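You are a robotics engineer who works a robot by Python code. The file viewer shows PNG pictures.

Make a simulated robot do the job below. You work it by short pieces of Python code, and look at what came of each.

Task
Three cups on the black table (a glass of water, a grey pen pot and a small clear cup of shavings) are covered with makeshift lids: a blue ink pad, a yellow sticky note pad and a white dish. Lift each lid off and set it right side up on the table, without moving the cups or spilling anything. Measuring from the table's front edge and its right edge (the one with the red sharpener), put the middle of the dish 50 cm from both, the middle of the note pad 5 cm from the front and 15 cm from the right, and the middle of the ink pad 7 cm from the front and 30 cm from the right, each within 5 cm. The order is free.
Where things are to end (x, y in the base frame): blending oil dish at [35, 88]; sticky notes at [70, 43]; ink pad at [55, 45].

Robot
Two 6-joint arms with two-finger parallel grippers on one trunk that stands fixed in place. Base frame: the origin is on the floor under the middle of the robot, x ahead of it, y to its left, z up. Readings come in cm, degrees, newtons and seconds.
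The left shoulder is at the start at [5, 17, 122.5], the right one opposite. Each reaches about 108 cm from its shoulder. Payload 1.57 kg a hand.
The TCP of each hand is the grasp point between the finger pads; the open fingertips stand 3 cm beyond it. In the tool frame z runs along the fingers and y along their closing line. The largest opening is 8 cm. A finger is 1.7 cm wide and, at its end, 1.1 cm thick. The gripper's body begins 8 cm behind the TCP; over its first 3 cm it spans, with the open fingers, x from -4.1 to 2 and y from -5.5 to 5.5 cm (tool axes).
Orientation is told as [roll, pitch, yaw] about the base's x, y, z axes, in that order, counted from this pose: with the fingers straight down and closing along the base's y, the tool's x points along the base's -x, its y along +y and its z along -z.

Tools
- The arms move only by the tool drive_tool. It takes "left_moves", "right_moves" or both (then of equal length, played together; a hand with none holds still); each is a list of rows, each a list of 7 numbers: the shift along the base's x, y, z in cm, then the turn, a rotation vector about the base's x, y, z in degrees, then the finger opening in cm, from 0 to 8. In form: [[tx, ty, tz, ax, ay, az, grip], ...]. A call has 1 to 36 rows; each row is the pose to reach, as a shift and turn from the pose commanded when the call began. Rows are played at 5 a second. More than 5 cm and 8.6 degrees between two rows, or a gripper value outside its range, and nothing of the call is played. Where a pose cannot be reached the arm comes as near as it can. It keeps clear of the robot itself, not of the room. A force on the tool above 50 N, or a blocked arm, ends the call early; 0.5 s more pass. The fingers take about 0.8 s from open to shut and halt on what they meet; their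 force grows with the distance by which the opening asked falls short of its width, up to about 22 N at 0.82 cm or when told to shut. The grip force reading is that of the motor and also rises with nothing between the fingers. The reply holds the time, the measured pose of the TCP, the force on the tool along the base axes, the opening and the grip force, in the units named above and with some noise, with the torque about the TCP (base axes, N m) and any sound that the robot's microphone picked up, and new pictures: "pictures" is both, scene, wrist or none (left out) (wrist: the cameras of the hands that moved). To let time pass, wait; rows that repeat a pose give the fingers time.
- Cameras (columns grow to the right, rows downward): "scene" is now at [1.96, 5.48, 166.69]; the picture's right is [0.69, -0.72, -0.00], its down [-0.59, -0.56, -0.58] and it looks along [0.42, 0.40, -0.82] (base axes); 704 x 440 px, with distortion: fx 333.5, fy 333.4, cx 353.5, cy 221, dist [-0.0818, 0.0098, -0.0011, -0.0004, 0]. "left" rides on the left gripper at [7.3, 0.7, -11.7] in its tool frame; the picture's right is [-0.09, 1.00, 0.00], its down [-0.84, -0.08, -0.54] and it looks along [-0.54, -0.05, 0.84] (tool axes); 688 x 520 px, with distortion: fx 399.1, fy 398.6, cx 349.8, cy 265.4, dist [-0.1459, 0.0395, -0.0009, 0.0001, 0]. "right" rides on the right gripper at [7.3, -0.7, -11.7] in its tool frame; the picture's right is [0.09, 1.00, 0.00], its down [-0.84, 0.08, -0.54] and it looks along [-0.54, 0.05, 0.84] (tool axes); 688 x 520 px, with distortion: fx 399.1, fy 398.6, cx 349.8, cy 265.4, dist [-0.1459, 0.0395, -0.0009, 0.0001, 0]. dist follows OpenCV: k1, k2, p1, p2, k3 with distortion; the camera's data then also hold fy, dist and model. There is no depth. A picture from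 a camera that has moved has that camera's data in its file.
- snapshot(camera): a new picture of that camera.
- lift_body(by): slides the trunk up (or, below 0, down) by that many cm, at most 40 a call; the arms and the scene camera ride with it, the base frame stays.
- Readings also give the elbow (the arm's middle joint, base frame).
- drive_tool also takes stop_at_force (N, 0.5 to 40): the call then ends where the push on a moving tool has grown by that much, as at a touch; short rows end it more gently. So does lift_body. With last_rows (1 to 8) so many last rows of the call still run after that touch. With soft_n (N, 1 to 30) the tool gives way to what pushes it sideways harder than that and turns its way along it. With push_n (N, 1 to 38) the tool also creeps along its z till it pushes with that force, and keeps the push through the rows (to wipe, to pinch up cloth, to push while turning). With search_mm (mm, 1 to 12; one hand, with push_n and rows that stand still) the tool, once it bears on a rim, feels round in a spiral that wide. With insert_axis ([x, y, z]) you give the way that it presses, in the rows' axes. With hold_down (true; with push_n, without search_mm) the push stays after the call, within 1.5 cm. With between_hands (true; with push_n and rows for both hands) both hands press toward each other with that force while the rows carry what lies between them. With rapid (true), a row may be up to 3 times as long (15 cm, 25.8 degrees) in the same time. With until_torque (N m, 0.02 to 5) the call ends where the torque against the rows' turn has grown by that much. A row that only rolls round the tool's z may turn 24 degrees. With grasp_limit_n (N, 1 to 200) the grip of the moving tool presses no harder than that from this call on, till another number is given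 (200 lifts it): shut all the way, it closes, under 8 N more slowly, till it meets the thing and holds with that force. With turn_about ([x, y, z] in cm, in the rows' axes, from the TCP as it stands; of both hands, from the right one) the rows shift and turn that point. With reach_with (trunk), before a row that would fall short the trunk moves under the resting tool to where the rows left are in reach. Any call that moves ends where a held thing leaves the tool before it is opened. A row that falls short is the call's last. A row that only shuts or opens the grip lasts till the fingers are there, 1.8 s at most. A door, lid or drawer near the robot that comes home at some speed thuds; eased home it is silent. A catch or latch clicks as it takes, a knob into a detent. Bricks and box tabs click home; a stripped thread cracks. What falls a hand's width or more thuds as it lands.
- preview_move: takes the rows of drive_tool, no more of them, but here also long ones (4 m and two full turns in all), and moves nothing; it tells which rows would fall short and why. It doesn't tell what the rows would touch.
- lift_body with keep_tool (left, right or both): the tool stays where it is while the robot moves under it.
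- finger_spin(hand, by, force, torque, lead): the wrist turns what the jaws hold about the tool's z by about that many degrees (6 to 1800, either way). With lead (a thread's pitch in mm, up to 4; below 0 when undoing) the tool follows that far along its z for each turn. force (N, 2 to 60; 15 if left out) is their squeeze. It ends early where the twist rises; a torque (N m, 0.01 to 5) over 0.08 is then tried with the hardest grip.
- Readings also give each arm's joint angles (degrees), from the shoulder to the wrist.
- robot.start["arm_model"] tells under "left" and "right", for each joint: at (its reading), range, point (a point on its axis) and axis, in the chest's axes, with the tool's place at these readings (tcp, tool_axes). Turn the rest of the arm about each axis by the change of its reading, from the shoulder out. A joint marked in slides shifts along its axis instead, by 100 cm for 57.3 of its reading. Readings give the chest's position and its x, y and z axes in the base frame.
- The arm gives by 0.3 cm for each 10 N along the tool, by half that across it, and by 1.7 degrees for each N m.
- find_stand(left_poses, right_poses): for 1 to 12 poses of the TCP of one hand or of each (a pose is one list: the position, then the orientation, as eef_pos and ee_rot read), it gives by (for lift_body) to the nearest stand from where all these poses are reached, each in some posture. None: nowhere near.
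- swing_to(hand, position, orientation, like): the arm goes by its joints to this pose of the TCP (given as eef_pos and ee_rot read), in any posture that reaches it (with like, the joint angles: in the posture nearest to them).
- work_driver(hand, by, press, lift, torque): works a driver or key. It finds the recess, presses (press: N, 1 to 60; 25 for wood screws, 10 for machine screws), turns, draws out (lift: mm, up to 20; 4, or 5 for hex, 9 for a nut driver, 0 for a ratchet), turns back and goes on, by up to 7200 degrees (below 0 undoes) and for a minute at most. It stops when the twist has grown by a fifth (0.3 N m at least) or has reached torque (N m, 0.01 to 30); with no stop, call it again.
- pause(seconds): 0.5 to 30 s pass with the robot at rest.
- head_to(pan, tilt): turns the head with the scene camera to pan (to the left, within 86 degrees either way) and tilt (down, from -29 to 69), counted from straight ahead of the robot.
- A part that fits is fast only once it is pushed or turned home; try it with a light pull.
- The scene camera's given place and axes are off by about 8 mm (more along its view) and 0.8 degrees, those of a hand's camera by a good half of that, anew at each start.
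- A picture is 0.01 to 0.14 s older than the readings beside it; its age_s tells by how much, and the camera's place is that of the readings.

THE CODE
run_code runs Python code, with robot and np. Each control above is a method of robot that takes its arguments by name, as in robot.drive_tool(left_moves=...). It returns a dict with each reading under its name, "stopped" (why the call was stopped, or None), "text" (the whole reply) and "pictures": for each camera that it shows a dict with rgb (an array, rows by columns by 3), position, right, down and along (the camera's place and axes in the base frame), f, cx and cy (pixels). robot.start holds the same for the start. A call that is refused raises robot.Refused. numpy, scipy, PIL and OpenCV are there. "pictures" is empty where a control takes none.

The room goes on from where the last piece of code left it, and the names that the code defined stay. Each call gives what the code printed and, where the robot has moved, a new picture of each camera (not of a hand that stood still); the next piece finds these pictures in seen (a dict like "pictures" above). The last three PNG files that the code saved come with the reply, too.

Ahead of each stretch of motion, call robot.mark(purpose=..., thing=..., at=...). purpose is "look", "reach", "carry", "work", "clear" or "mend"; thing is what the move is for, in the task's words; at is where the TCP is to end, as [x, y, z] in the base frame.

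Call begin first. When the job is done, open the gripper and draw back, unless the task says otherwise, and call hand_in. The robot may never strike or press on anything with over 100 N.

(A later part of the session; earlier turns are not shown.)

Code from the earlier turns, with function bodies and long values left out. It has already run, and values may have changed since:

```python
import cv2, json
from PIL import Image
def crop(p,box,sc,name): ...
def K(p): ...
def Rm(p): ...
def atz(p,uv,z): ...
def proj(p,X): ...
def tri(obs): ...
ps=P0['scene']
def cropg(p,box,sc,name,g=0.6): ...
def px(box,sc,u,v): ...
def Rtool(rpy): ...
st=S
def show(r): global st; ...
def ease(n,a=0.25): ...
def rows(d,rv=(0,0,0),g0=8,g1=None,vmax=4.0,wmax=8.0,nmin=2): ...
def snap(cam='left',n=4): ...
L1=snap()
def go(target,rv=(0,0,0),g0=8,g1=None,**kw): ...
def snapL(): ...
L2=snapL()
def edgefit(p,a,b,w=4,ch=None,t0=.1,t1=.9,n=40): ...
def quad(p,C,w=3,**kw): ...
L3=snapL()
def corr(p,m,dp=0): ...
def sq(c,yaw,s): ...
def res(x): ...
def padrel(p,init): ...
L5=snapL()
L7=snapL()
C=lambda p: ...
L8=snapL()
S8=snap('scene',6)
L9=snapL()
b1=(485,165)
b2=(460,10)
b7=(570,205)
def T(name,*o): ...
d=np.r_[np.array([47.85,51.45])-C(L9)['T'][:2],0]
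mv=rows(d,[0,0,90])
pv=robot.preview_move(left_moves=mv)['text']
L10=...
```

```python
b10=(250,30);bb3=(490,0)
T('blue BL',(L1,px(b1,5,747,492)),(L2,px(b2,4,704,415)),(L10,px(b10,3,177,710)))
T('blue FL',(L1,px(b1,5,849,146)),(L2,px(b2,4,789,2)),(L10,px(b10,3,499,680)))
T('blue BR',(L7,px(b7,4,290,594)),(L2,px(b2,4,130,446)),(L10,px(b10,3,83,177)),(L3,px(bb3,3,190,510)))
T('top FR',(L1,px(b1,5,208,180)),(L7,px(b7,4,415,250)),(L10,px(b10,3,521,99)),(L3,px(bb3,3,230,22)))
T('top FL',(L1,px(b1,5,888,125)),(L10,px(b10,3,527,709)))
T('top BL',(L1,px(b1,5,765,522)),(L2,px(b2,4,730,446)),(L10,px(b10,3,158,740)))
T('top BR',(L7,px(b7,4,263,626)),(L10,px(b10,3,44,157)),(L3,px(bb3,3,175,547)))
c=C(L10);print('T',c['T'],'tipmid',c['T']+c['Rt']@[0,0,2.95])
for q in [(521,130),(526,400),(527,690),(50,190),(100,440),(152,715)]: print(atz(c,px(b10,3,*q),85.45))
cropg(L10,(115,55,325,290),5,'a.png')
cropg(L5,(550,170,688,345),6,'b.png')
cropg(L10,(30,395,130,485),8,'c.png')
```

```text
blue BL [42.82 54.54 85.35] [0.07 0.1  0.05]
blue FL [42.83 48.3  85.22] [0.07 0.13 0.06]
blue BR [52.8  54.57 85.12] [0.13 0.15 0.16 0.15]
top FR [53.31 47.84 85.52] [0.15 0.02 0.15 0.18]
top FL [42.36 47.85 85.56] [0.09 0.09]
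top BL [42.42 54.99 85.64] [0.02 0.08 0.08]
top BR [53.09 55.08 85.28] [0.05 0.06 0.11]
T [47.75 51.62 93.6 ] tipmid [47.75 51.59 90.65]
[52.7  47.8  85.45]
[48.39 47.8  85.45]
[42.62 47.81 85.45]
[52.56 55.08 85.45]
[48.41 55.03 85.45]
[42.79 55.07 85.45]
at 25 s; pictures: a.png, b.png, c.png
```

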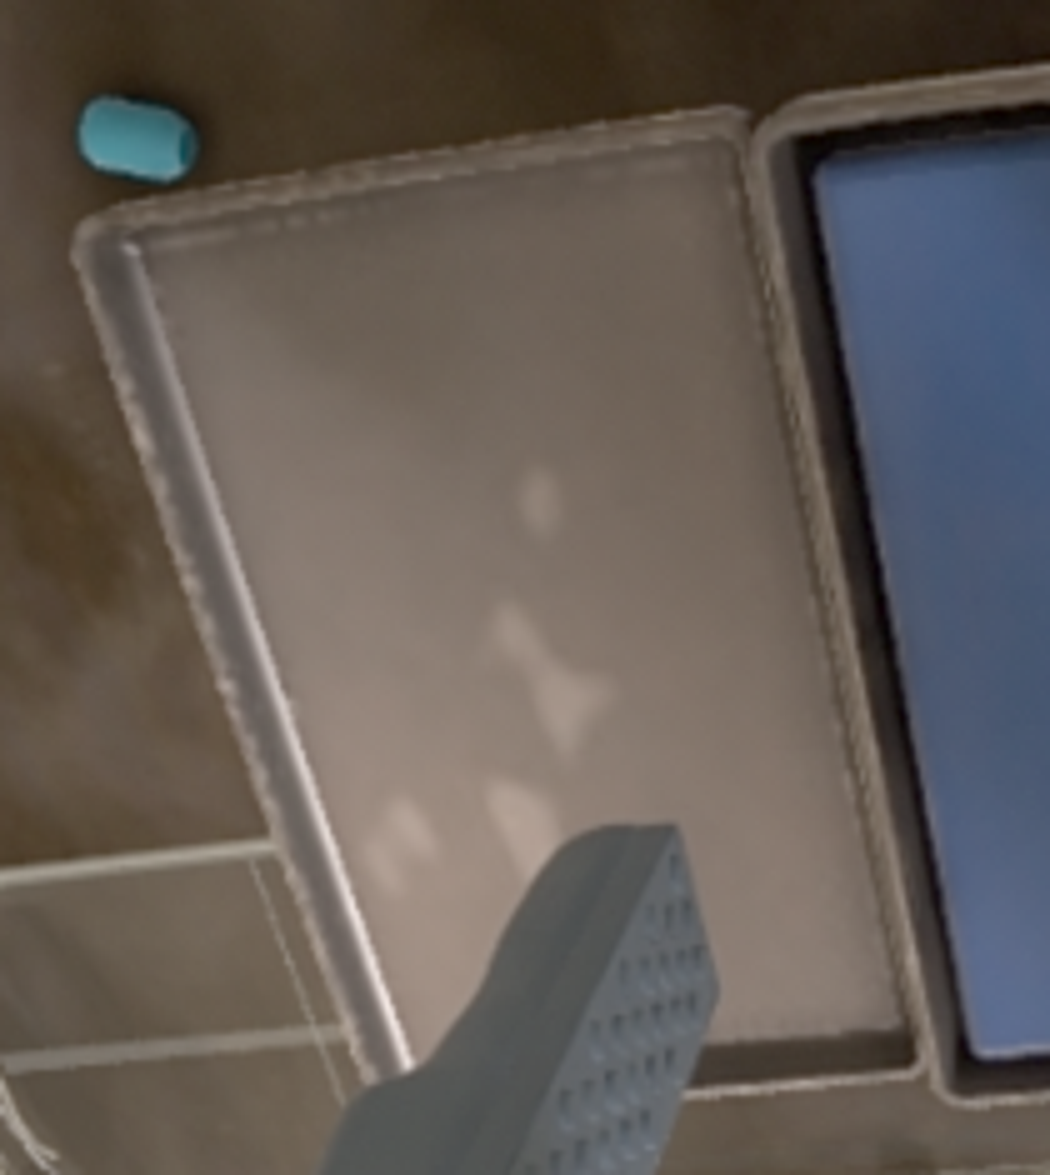

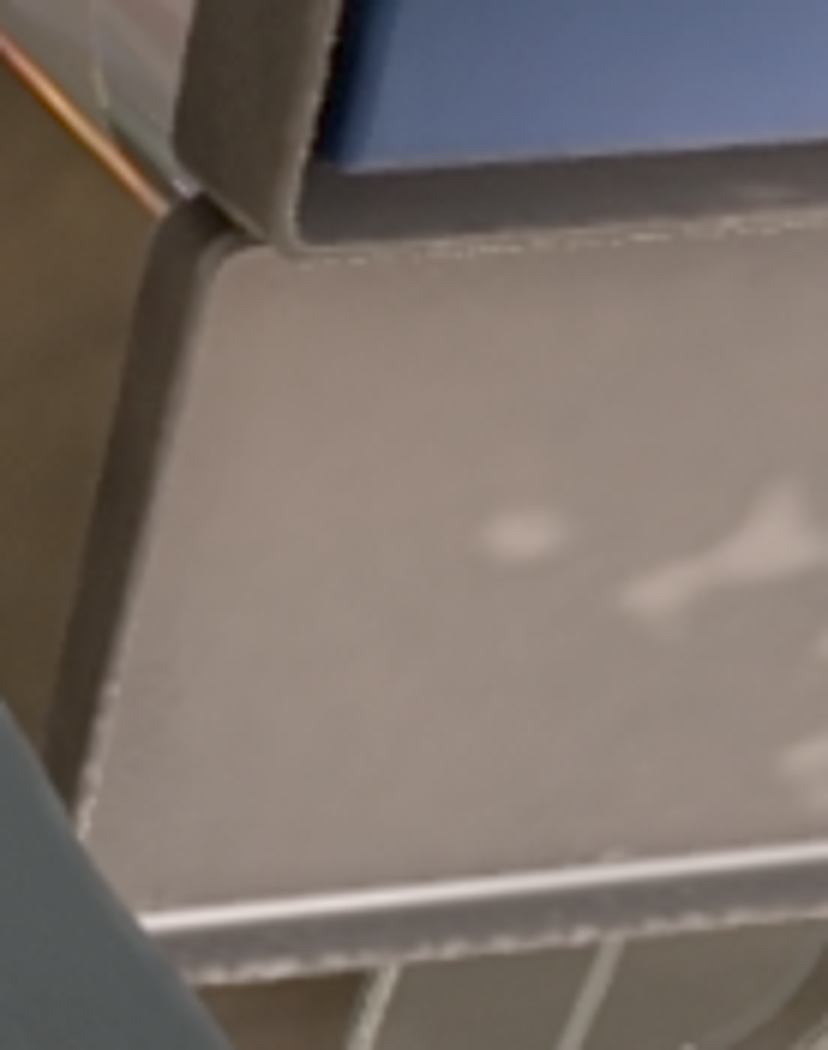

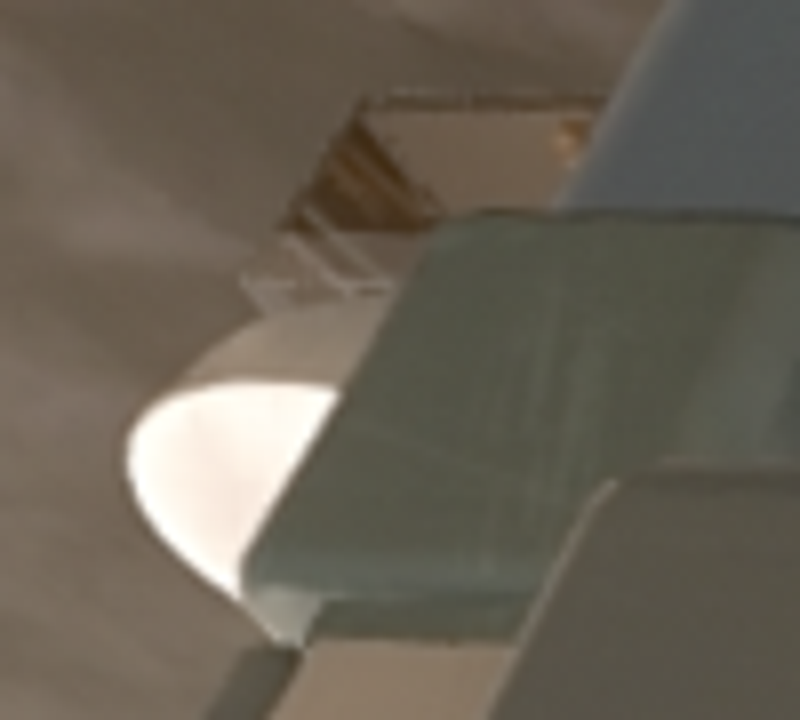

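```python
ba=(115,55);b5=(550,170)
T('spot',(L7,px(b7,4,350,686)),(L2,px(b2,4,272,629)),(L10,px(ba,5,540,500)),(L5,px(b5,6,526,535)),(L3,px(bb3,3,303,681)))
T('lid rim FR',(L10,px(ba,5,733,143)),(L5,px(b5,6,226,252)),(L3,px(bb3,3,148,545)))
T('lid bot FR',(L10,px(ba,5,745,110)),(L5,px(b5,6,172,203)),(L3,px(bb3,3,134,532)),(L7,px(b7,4,218,578)))
T('tray rim BR',(L10,px(ba,5,765,135)),(L5,px(b5,6,290,252)),(L3,px(bb3,3,178,542)),(L7,px(b7,4,268,622)))
T('lid rim FL',(L10,px(ba,5,920,1070)),(L2,px(b2,4,695,452)))
```

```text
spot [49.66 58.31 84.17] [0.07 0.06 0.1  0.06 0.12]
lid rim FR [52.94 55.54 84.12] [0.06 0.14 0.16]
lid bot FR [53.19 55.31 84.  ] [0.07 0.07 0.12 0.14]
tray rim BR [53.1  54.98 85.34] [0.06 0.11 0.09 0.06]
lid rim FL [41.19 55.74 82.93] [0.04 0.04]
at 25 s; pictures: none, as the robot has not moved
```

```python
show(robot.drive_tool(left_moves=[[0.05,-.2,0,0,0,0,8]]))
show(robot.lift_body(by=-4.5))
L11=snapL();c=C(L11);print('tipmid',c['T']+c['Rt']@[0,0,2.95])
def overlay(p,polys,box,sc,name,g=0.6):
    a=((np.array(p['rgb'],float)/255)**g*255).astype(np.uint8)
    im=Image.fromarray(a).crop(box);im=np.array(im.resize((im.width*sc,im.height*sc),Image.BICUBIC))
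    for P,col in polys:
        P=np.array(P,float);Q=np.concatenate([np.linspace(P[i],P[(i+1)%len(P)],8) for i in range(len(P))])
        uv=(proj(p,Q)+.5-box[:2])*sc;cv2.polylines(im,[uv.round().astype(np.int32)],True,col,1)
    Image.fromarray(im).save(name)
tray=[[53.25,47.82,85.45],[53.25,55.05,85.45],[42.38,55.05,85.45],[42.38,47.82,85.45]]
dz=c['T'][2]-85.45
fg=[[c['T']+c['Rt']@[sx,s*y,dz] for sx,y in [(.85,4),(-.85,4),(-.85,5.1),(.85,5.1)]] for s in (1,-1)]
overlay(c,[(tray,(0,255,0))]+[(f,(255,0,0)) for f in fg],(200,60,500,350),3,'a.png')
```

```text
{'stopped': None, 't': 25.5, 'left_eef_pos': [47.94, 51.42, 93.48], 'left_ee_rot': [0.4, -0.1, 179.8], 'left_wrist_force': [0.3, -0.2, 0.5], 'left_torque': [0.03, -0.03, 0.0], 'left_width': 7.99, 'left_finger_force': 0.1, 'left_joint angles': [38.8, 0.0, 3.9, 4.7, 0.3, -90.1, 141.0], 'chest position': [0.11, 0.17, 115.73]}
{'stopped': None, 't': 26.6, 'left_eef_pos': [47.88, 51.23, 89.1], 'left_ee_rot': [0.4, 0.0, 179.8], 'left_wrist_force': [-0.1, 0.2, 0.1], 'left_torque': [-0.01, 0.0, -0.01], 'left_width': 7.99, 'left_finger_force': 0.0, 'left_joint angles': [38.7, 0.0, 3.9, 4.6, 0.3, -90.1, 141.1], 'chest position': [0.19, 0.14, 111.11]}
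tipmid [48.   51.17 86.15]
at 27 s; pictures: scene, right, left, a.png
```

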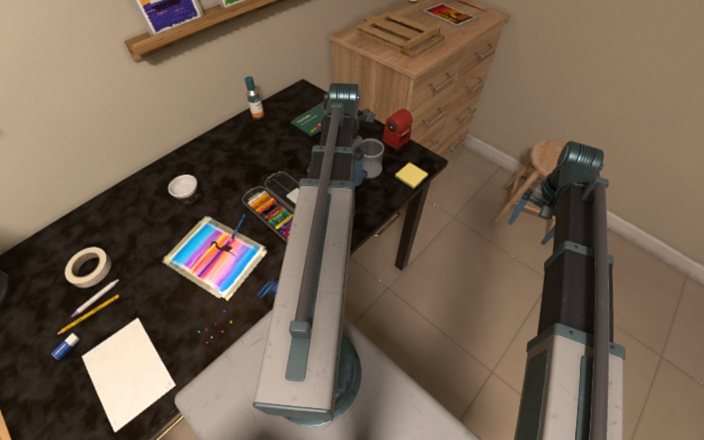

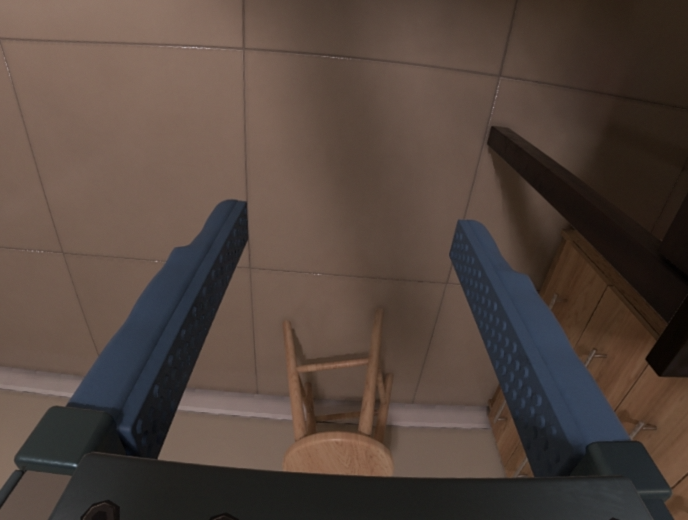

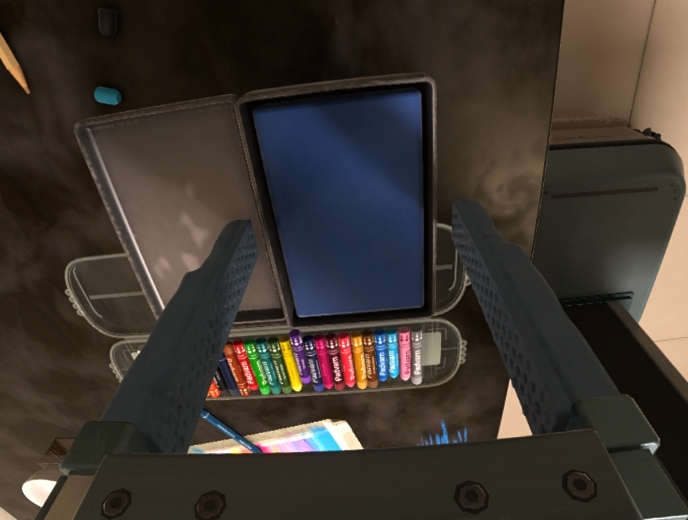

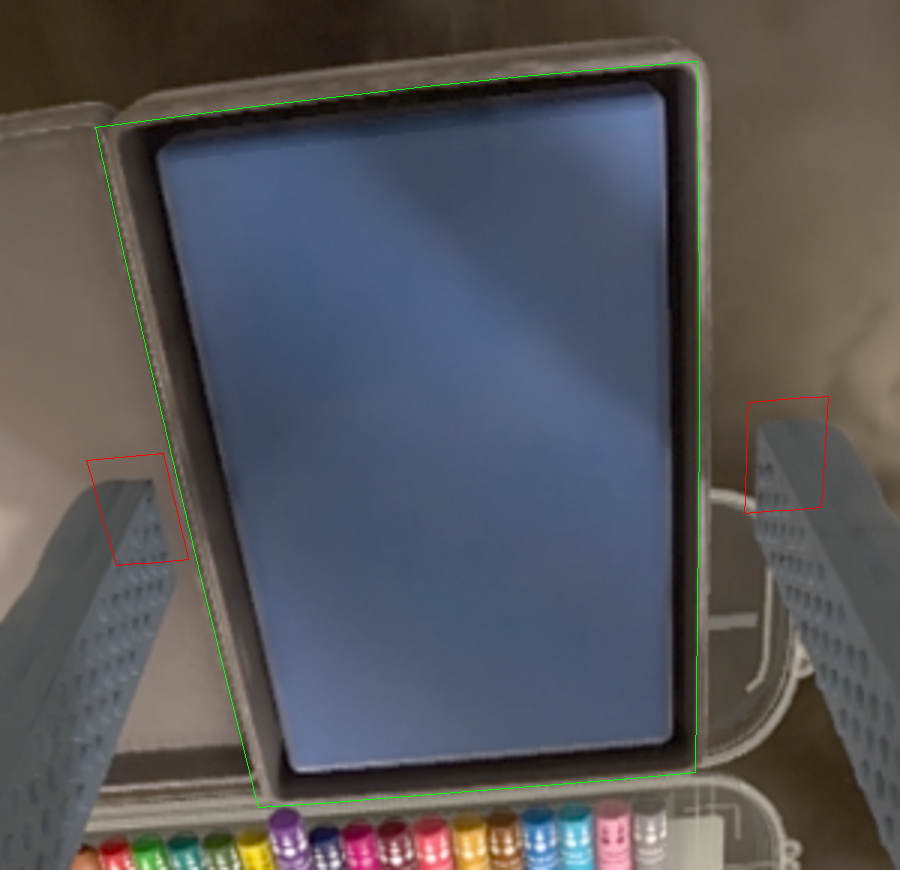

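```python
show(robot.lift_body(by=-1.5,stop_at_force=3))
L12=snapL();c=C(L12);print('tipmid',c['T']+c['Rt']@[0,0,2.95])
overlay(c,[(tray,(0,255,0))],(200,60,500,360),3,'a.png')
```

```text
{'stopped': 'the force on the tool changed by as much as was asked; the commanded pose is now the measured one', 't': 28.0, 'left_eef_pos': [48.07, 51.36, 88.11], 'left_ee_rot': [0.3, 0.0, 179.8], 'left_wrist_force': [-0.2, -0.5, -0.1], 'left_torque': [0.0, -0.02, 0.03], 'left_width': 7.99, 'left_finger_force': 0.0, 'left_joint angles': [38.7, 0.0, 3.9, 4.6, 0.2, -90.0, 141.1], 'chest position': [0.06, 0.05, 110.16]}
tipmid [47.98 51.19 85.15]
at 28 s; pictures: scene, right, left, a.png
```

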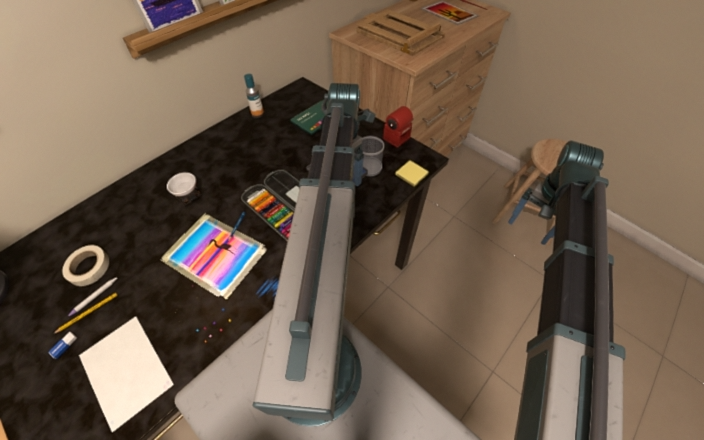

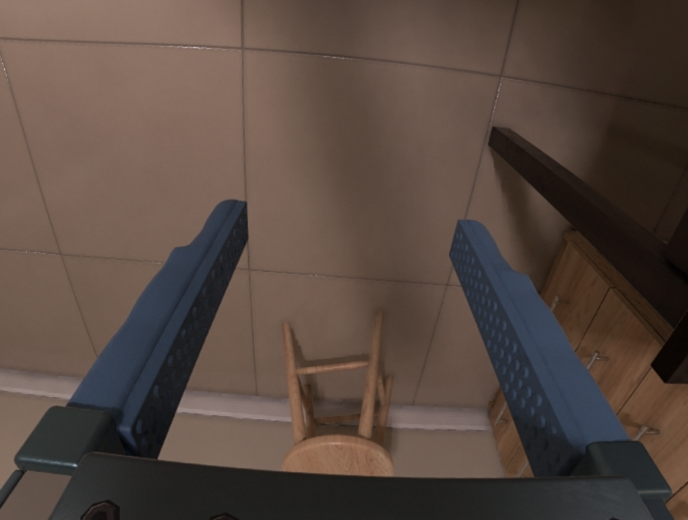

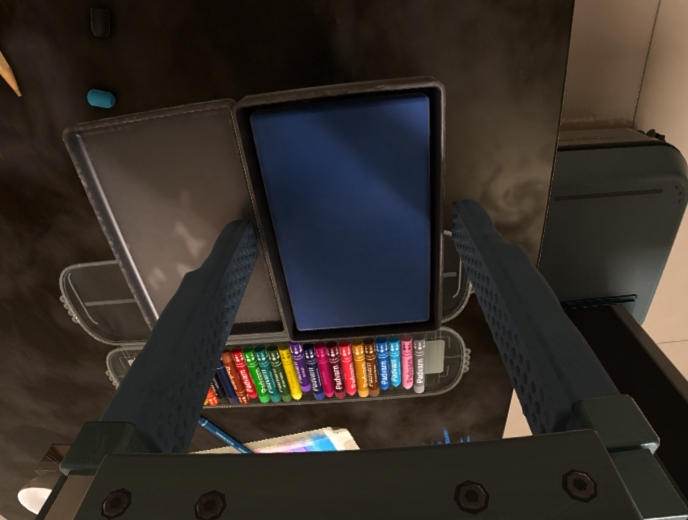

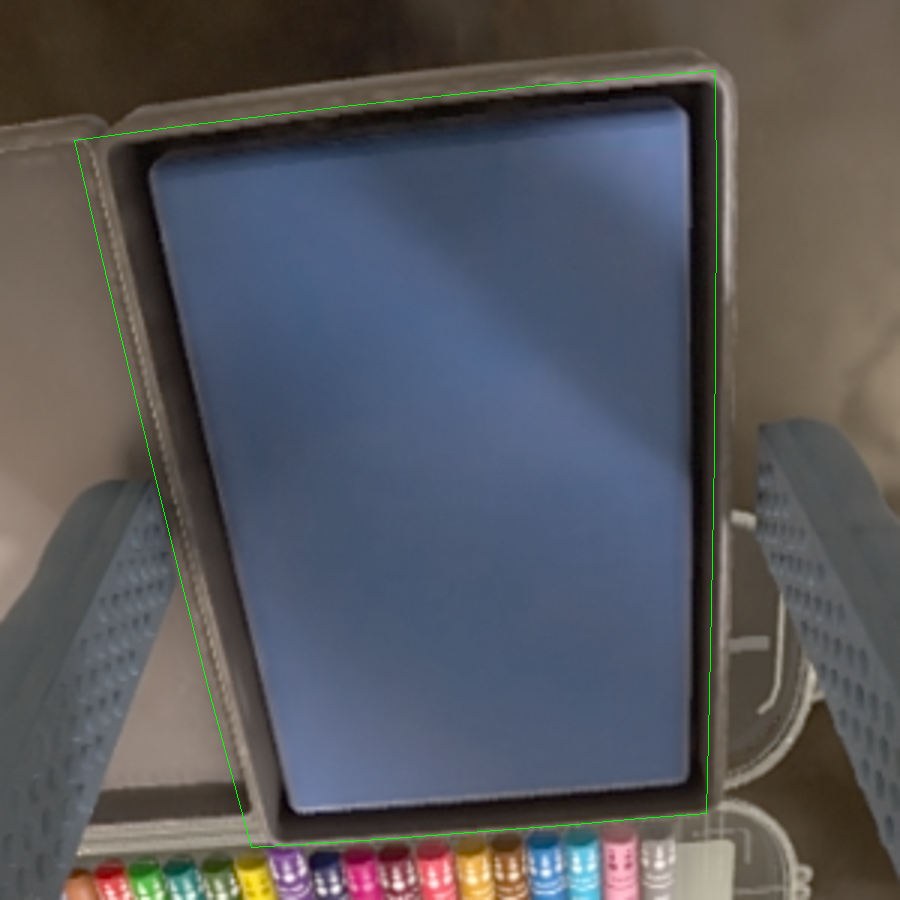

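```python
show(robot.drive_tool(left_moves=[[0,0,0,0,0,0,0]],grasp_limit_n=14))
L13=snapL();c=C(L13)
overlay(c,[(tray,(0,255,0))],(200,60,500,360),3,'a.png')
```

```text
{'stopped': None, 't': 29.1, 'left_eef_pos': [48.08, 51.4, 88.12], 'left_ee_rot': [0.3, -0.1, 179.8], 'left_wrist_force': [1.0, 0.1, 1.3], 'left_torque': [-0.06, -0.03, -0.07], 'left_width': 7.22, 'left_finger_force': 12.9, 'left_joint angles': [38.7, 0.0, 3.9, 4.7, 0.1, -90.1, 141.1], 'chest position': [0.06, 0.04, 110.16]}
at 29 s; pictures: scene, left, a.png
```

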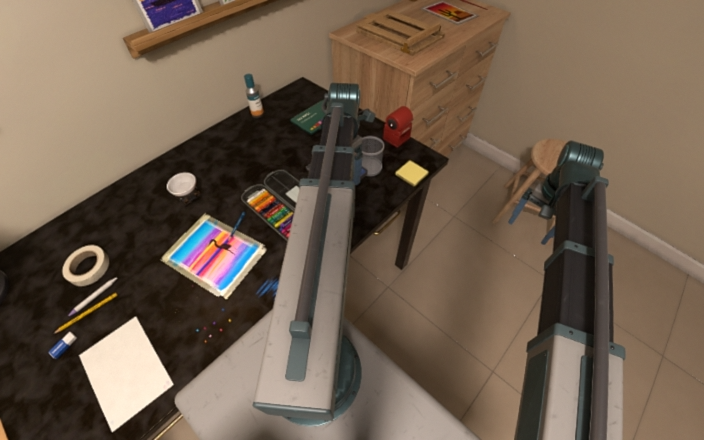

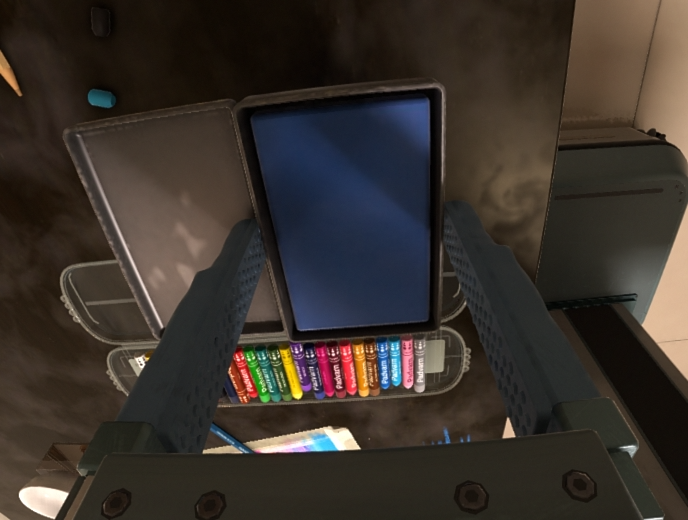

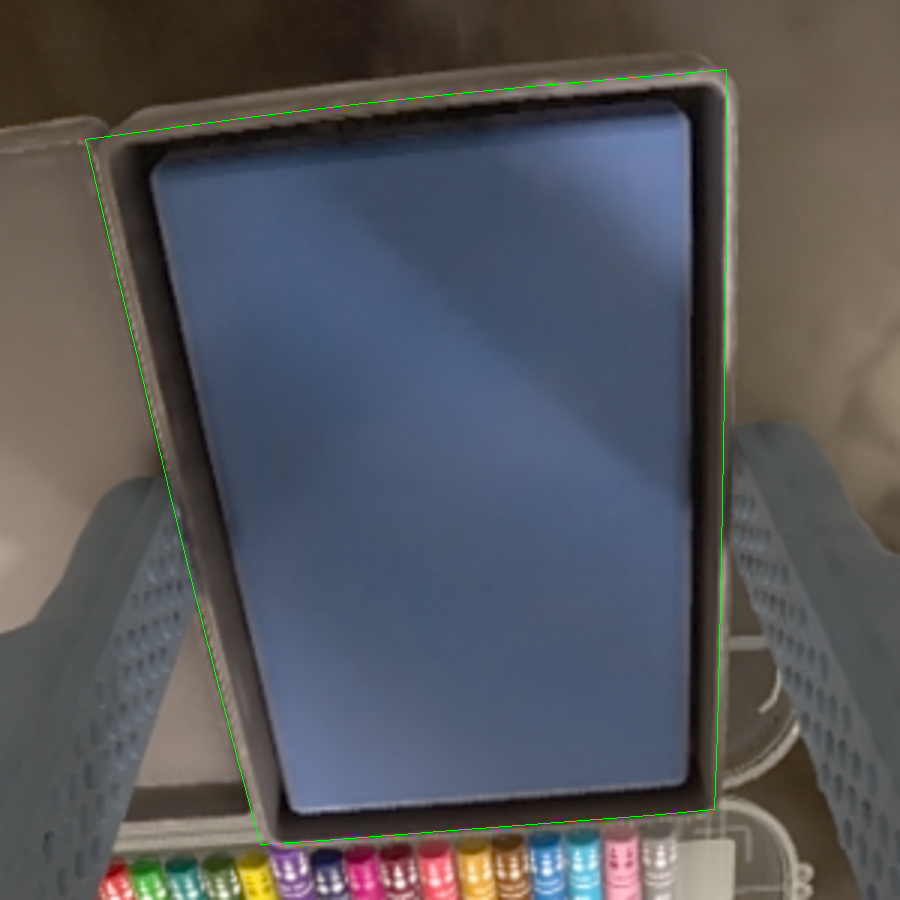

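```python
robot.mark(purpose='carry',thing='blue ink pad',at=[51.7,44.2,79.0])
show(robot.lift_body(by=2.8))
L14=snapL();c=C(L14)
overlay(c,[(np.array(tray)+[0,0,2.8],(0,255,0))],(40,60,500,360),2,'a.png')
# glass and pot footprints
def circ(cx,cy,z,r): return [[cx+r*np.cos(t),cy+r*np.sin(t),z] for t in np.linspace(0,2*np.pi,36,endpoint=False)]
overlay(C(L9),[(circ(47.9,55.1,74.8,3.4),(0,255,0)),(circ(47.9,55.1,83.9,3.8),(255,0,0)),(circ(63,55.1,74.8,4),(0,255,0)),(circ(63,55.1,84.7,4.1),(255,0,0)),([[84.6,38.1,74.8],[70,38.1,74.8],[55,38.1,74.8],[42,38.1,74.8]],(0,255,255))],(280,20,688,400),3,'b.png')
```

```text
{'stopped': None, 't': 30.1, 'left_eef_pos': [48.11, 51.41, 90.89], 'left_ee_rot': [0.3, -0.3, 179.8], 'left_wrist_force': [-0.5, 0.0, -0.8], 'left_torque': [-0.01, 0.03, -0.01], 'left_width': 7.21, 'left_finger_force': 13.2, 'left_joint angles': [38.7, 0.0, 3.9, 4.7, 0.1, -90.2, 141.1], 'chest position': [0.12, 0.13, 112.94]}
at 30 s; pictures: scene, right, left, a.png, b.png
```

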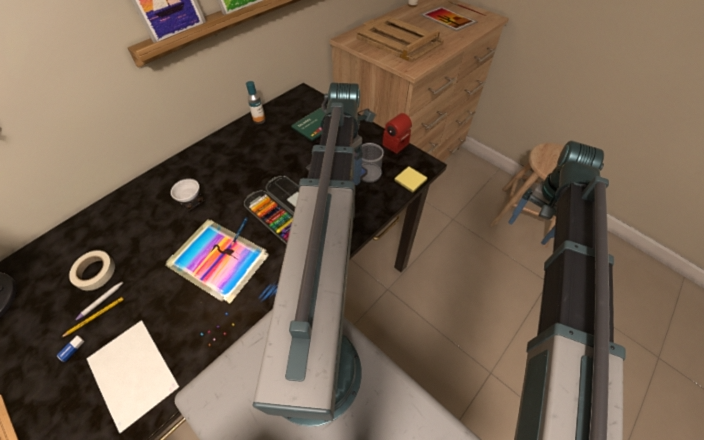

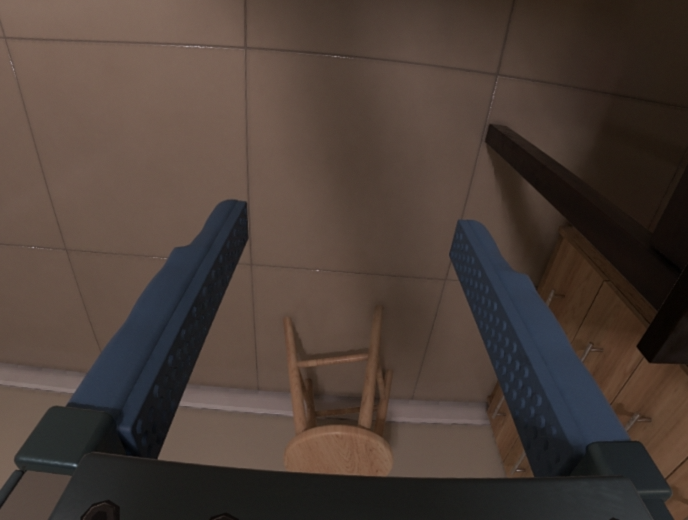

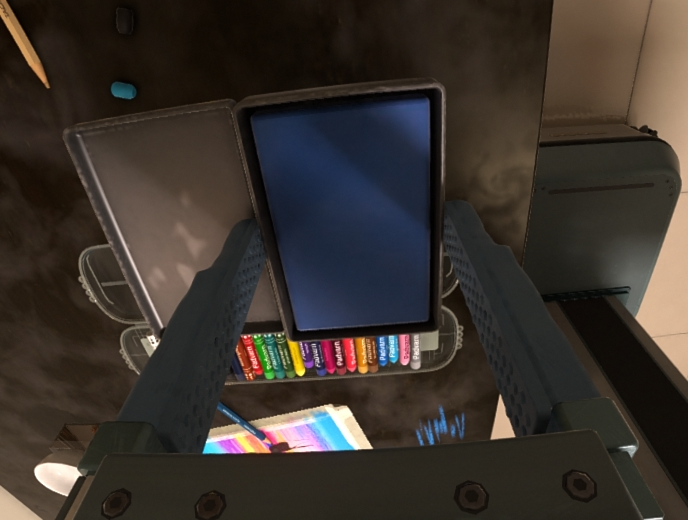

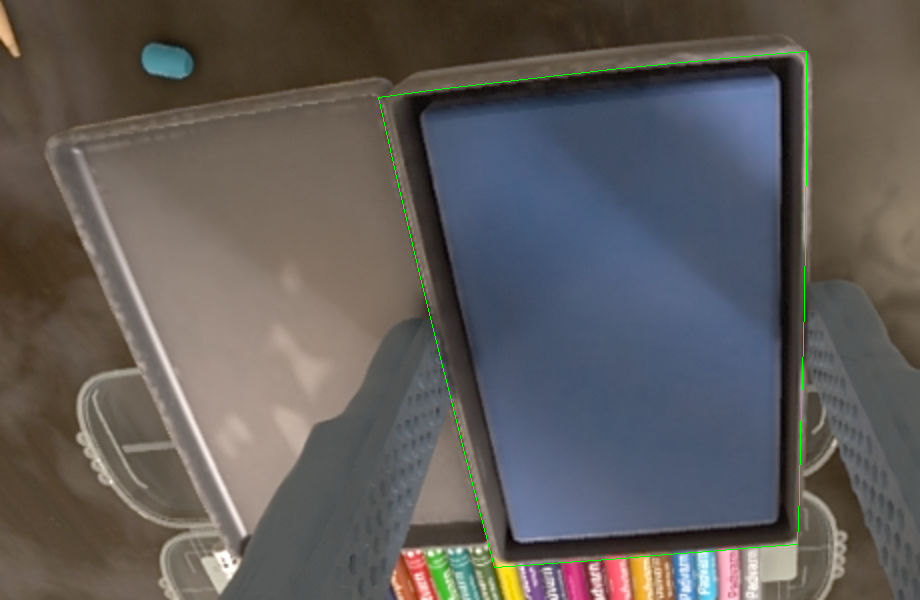

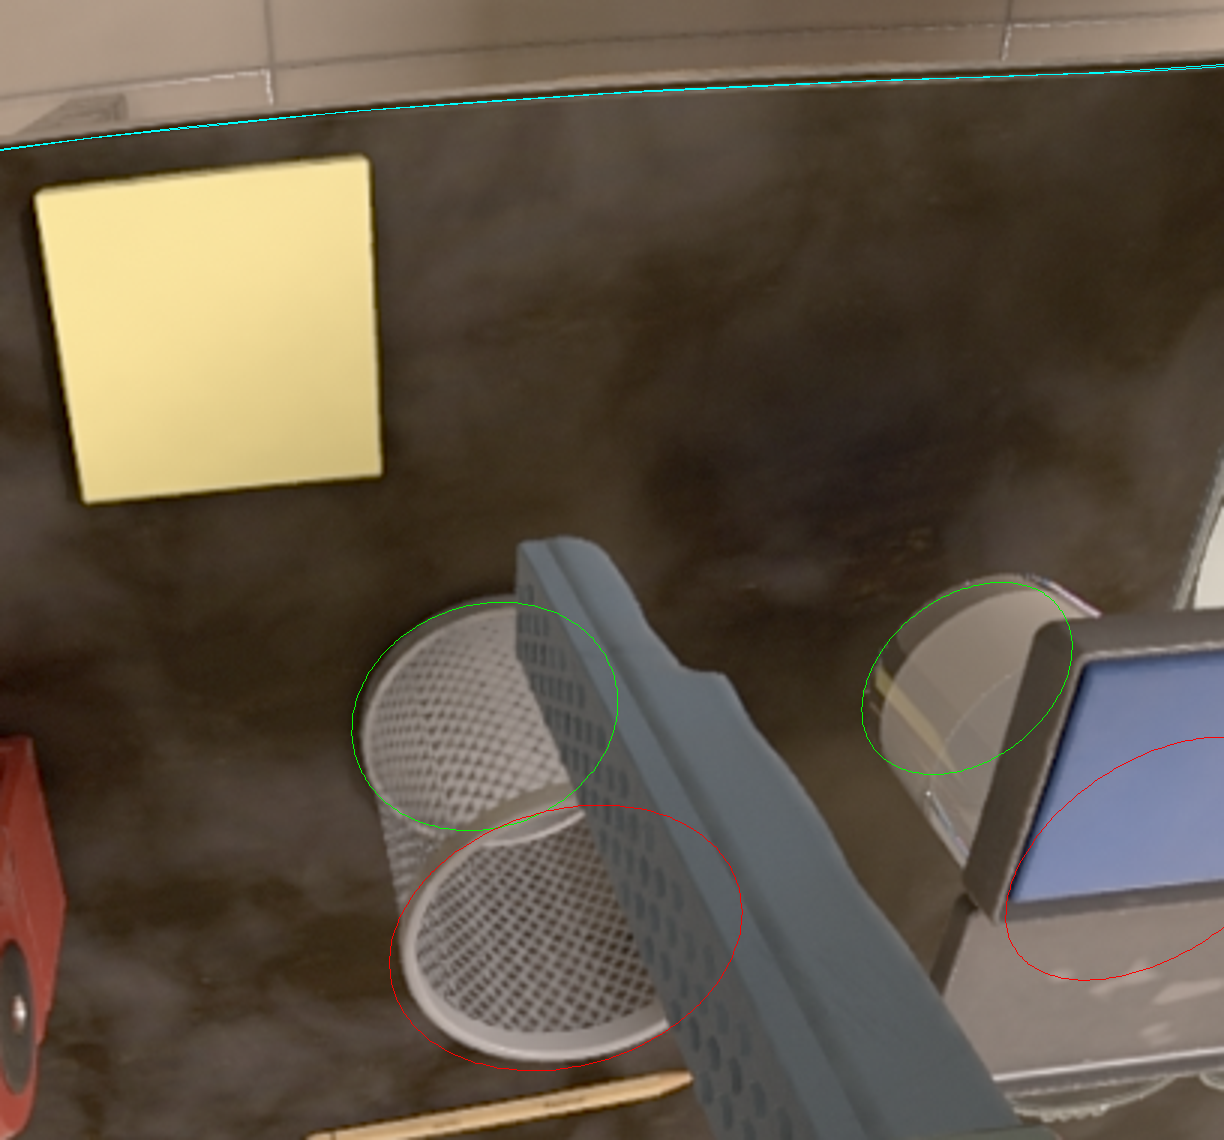

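```python
go([52.0,43.9],rv=[0,0,-89.8],g0=0,vmax=2.5,wmax=7)
L15=snapL();c=C(L15);print(c['T'])
cs=[atz(c,px((40,60),2,*q),88.25) for q in [(807,50),(798,545),(497,567),(380,97)]];print(np.array(cs), atz(c,px((40,60),2,42,143),87.5))
overlay(c,[(circ(47.9,55.1,83.9,3.8),(255,0,0)),(circ(63,55.1,84.7,4.1),(255,0,0))],(0,0,688,520),2,'a.png')
```

```text
{'stopped': None, 't': 34.0, 'left_eef_pos': [51.89, 43.88, 90.83], 'left_ee_rot': [0.5, 0.4, 90.1], 'left_wrist_force': [0.4, 1.1, -0.3], 'left_torque': [-0.03, 0.02, 0.01], 'left_width': 7.21, 'left_finger_force': 12.5, 'left_joint angles': [29.8, 0.0, 3.7, 4.4, 0.0, -90.5, 60.3], 'chest position': [0.12, 0.12, 112.94]}
[51.82 43.8  90.97]
[[48.26 38.57 88.25]
 [48.19 49.56 88.25]
 [55.4  49.53 88.25]
 [55.53 38.63 88.25]] [62.67 38.63 87.5 ]
at 34 s; pictures: scene, left, a.png
```

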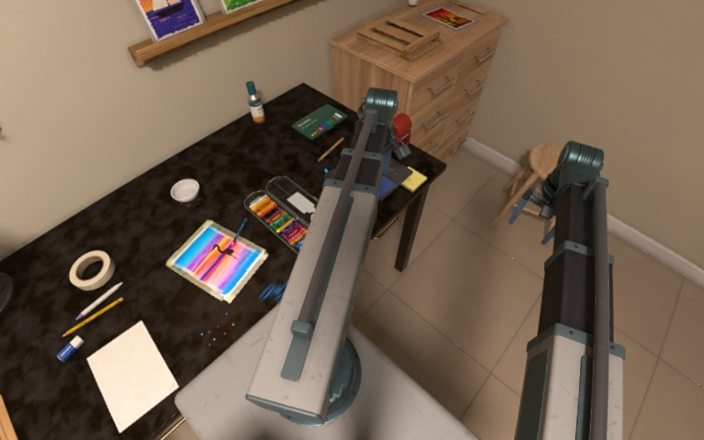

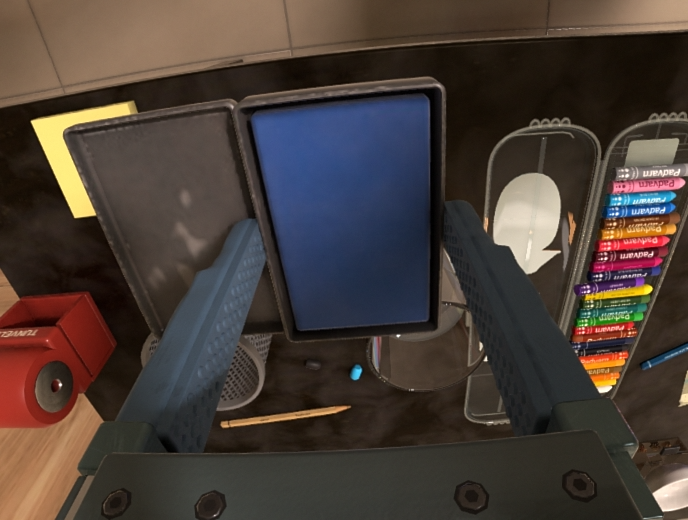

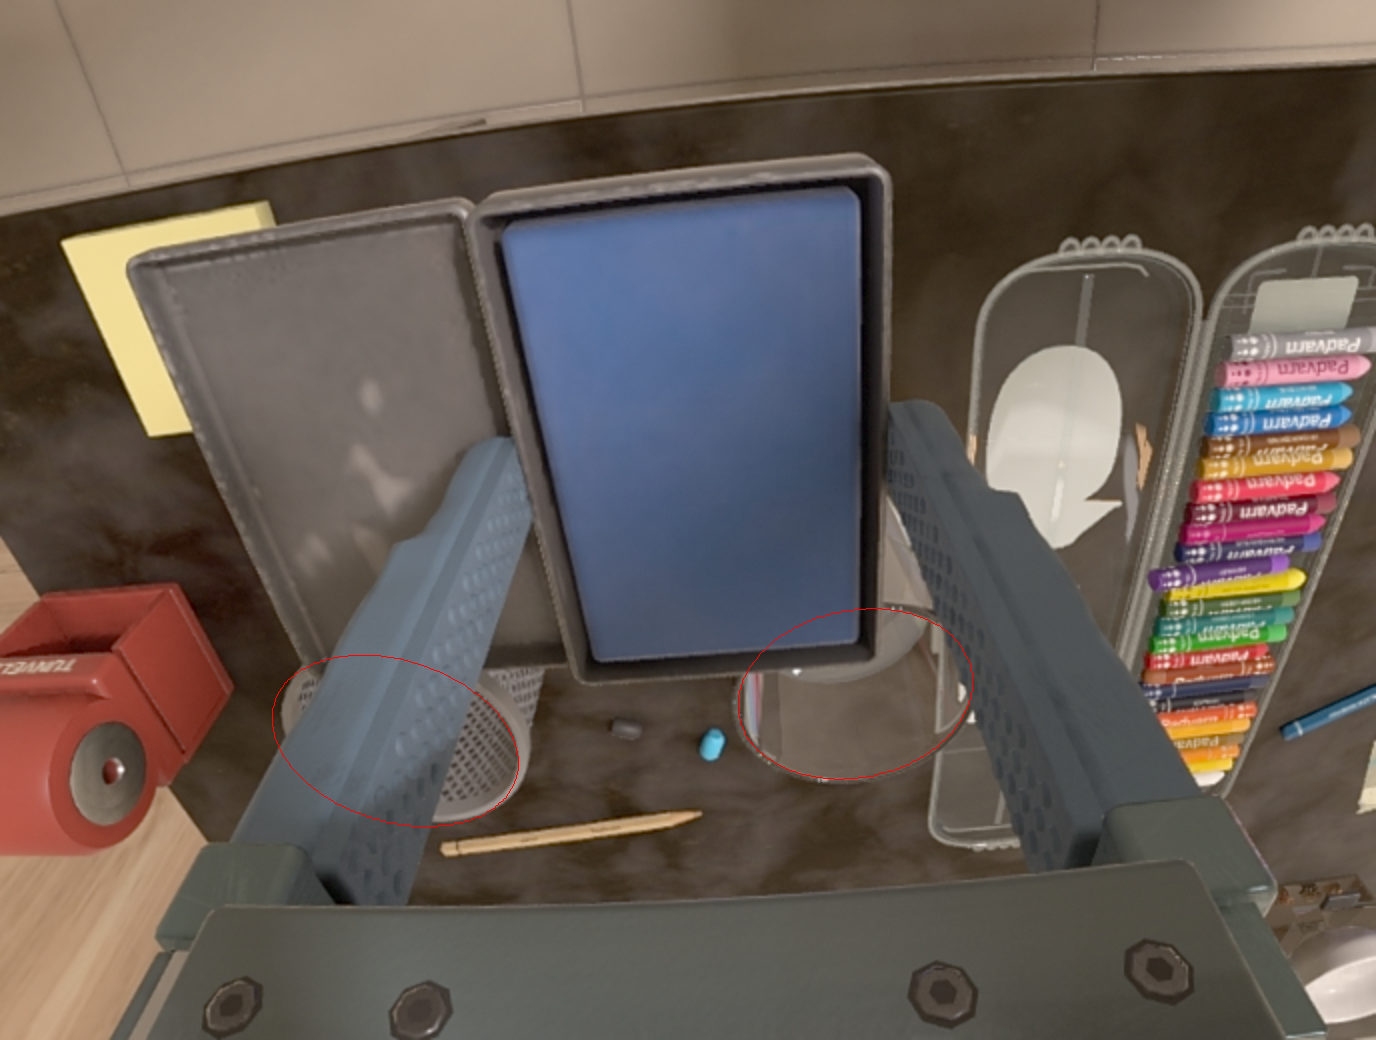

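```python
show(robot.lift_body(by=-11.0))
show(robot.lift_body(by=-1.4,stop_at_force=3.5))
L16=snapL();S16=snap('scene')
```

```text
{'stopped': None, 't': 35.7, 'left_eef_pos': [51.83, 43.87, 79.91], 'left_ee_rot': [0.5, 0.2, 90.2], 'left_wrist_force': [0.8, -0.4, -0.2], 'left_torque': [-0.03, -0.01, -0.02], 'left_width': 7.21, 'left_finger_force': 12.6, 'left_joint angles': [29.8, 0.0, 3.7, 4.4, 0.0, -90.5, 60.4], 'chest position': [0.05, 0.14, 102.2]}
{'stopped': 'the force on the tool changed by as much as was asked; the commanded pose is now the measured one', 't': 37.2, 'left_eef_pos': [51.99, 43.9, 78.87], 'left_ee_rot': [0.2, 0.1, 90.3], 'left_wrist_force': [-0.4, 0.1, 0.7], 'left_torque': [0.08, -0.17, 0.04], 'left_width': 7.21, 'left_finger_force': 12.6, 'left_joint angles': [29.8, 0.0, 3.7, 4.4, 0.0, -90.2, 60.5], 'chest position': [0.16, 0.13, 100.96]}
at 37 s; pictures: scene, right, left
```

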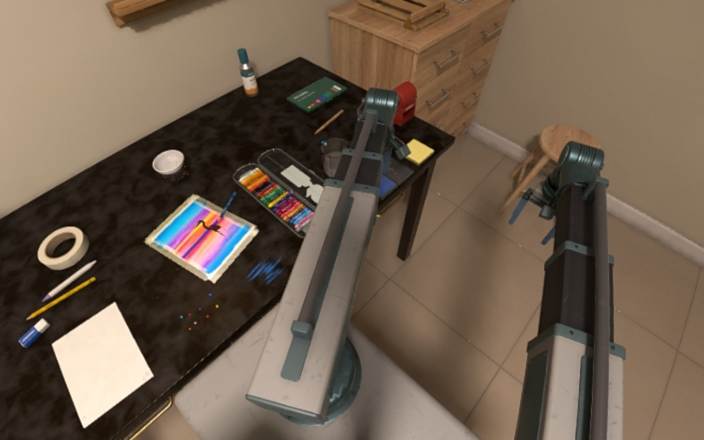

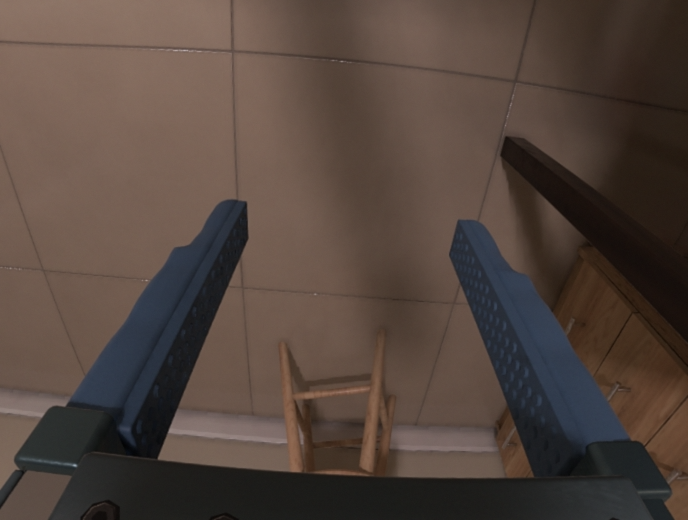

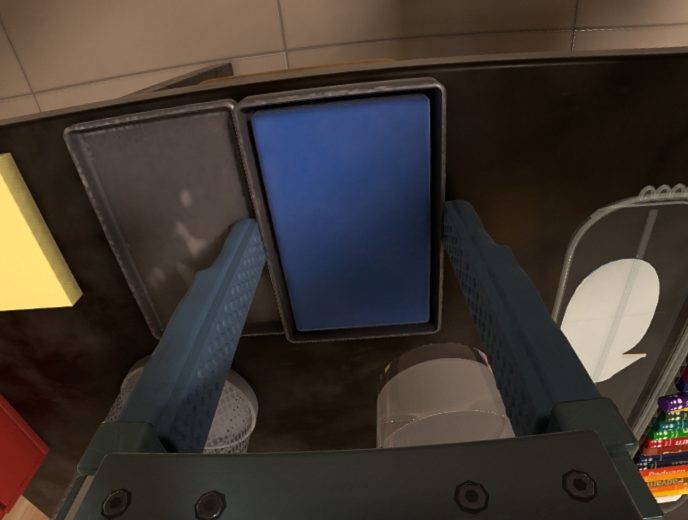

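```python
robot.mark(purpose='clear',thing='blue ink pad',at=[52,43.9,90.5])
show(robot.drive_tool(left_moves=[[0,0,0,0,0,0,8]]))
if st['left_width']>7.9:
    show(robot.lift_body(by=11.6))
L17=snapL()
cropg(L14,(15,410,115,500),8,'a.png',0.7)
cropg(L13,(5,435,105,520),8,'b.png',0.7)
cropg(L17,(610,425,688,520),9,'c.png',0.8)
```

```text
{'stopped': None, 't': 37.9, 'left_eef_pos': [51.96, 43.93, 78.88], 'left_ee_rot': [0.3, 0.1, 90.3], 'left_wrist_force': [0.5, -0.5, -0.1], 'left_torque': [0.03, 0.02, 0.04], 'left_width': 8.01, 'left_finger_force': 0.0, 'left_joint angles': [29.8, 0.0, 3.7, 4.4, 0.0, -90.2, 60.4], 'chest position': [0.16, 0.13, 100.97]}
{'stopped': None, 't': 39.8, 'left_eef_pos': [51.94, 43.93, 90.49], 'left_ee_rot': [0.3, 0.2, 90.3], 'left_wrist_force': [-0.5, -0.3, 0.3], 'left_torque': [0.0, 0.02, -0.02], 'left_width': 8.01, 'left_finger_force': 0.0, 'left_joint angles': [29.8, 0.0, 3.7, 4.4, 0.0, -90.2, 60.4], 'chest position': [0.02, 0.11, 112.66]}
at 40 s; pictures: scene, right, left, a.png, b.png, c.png
```

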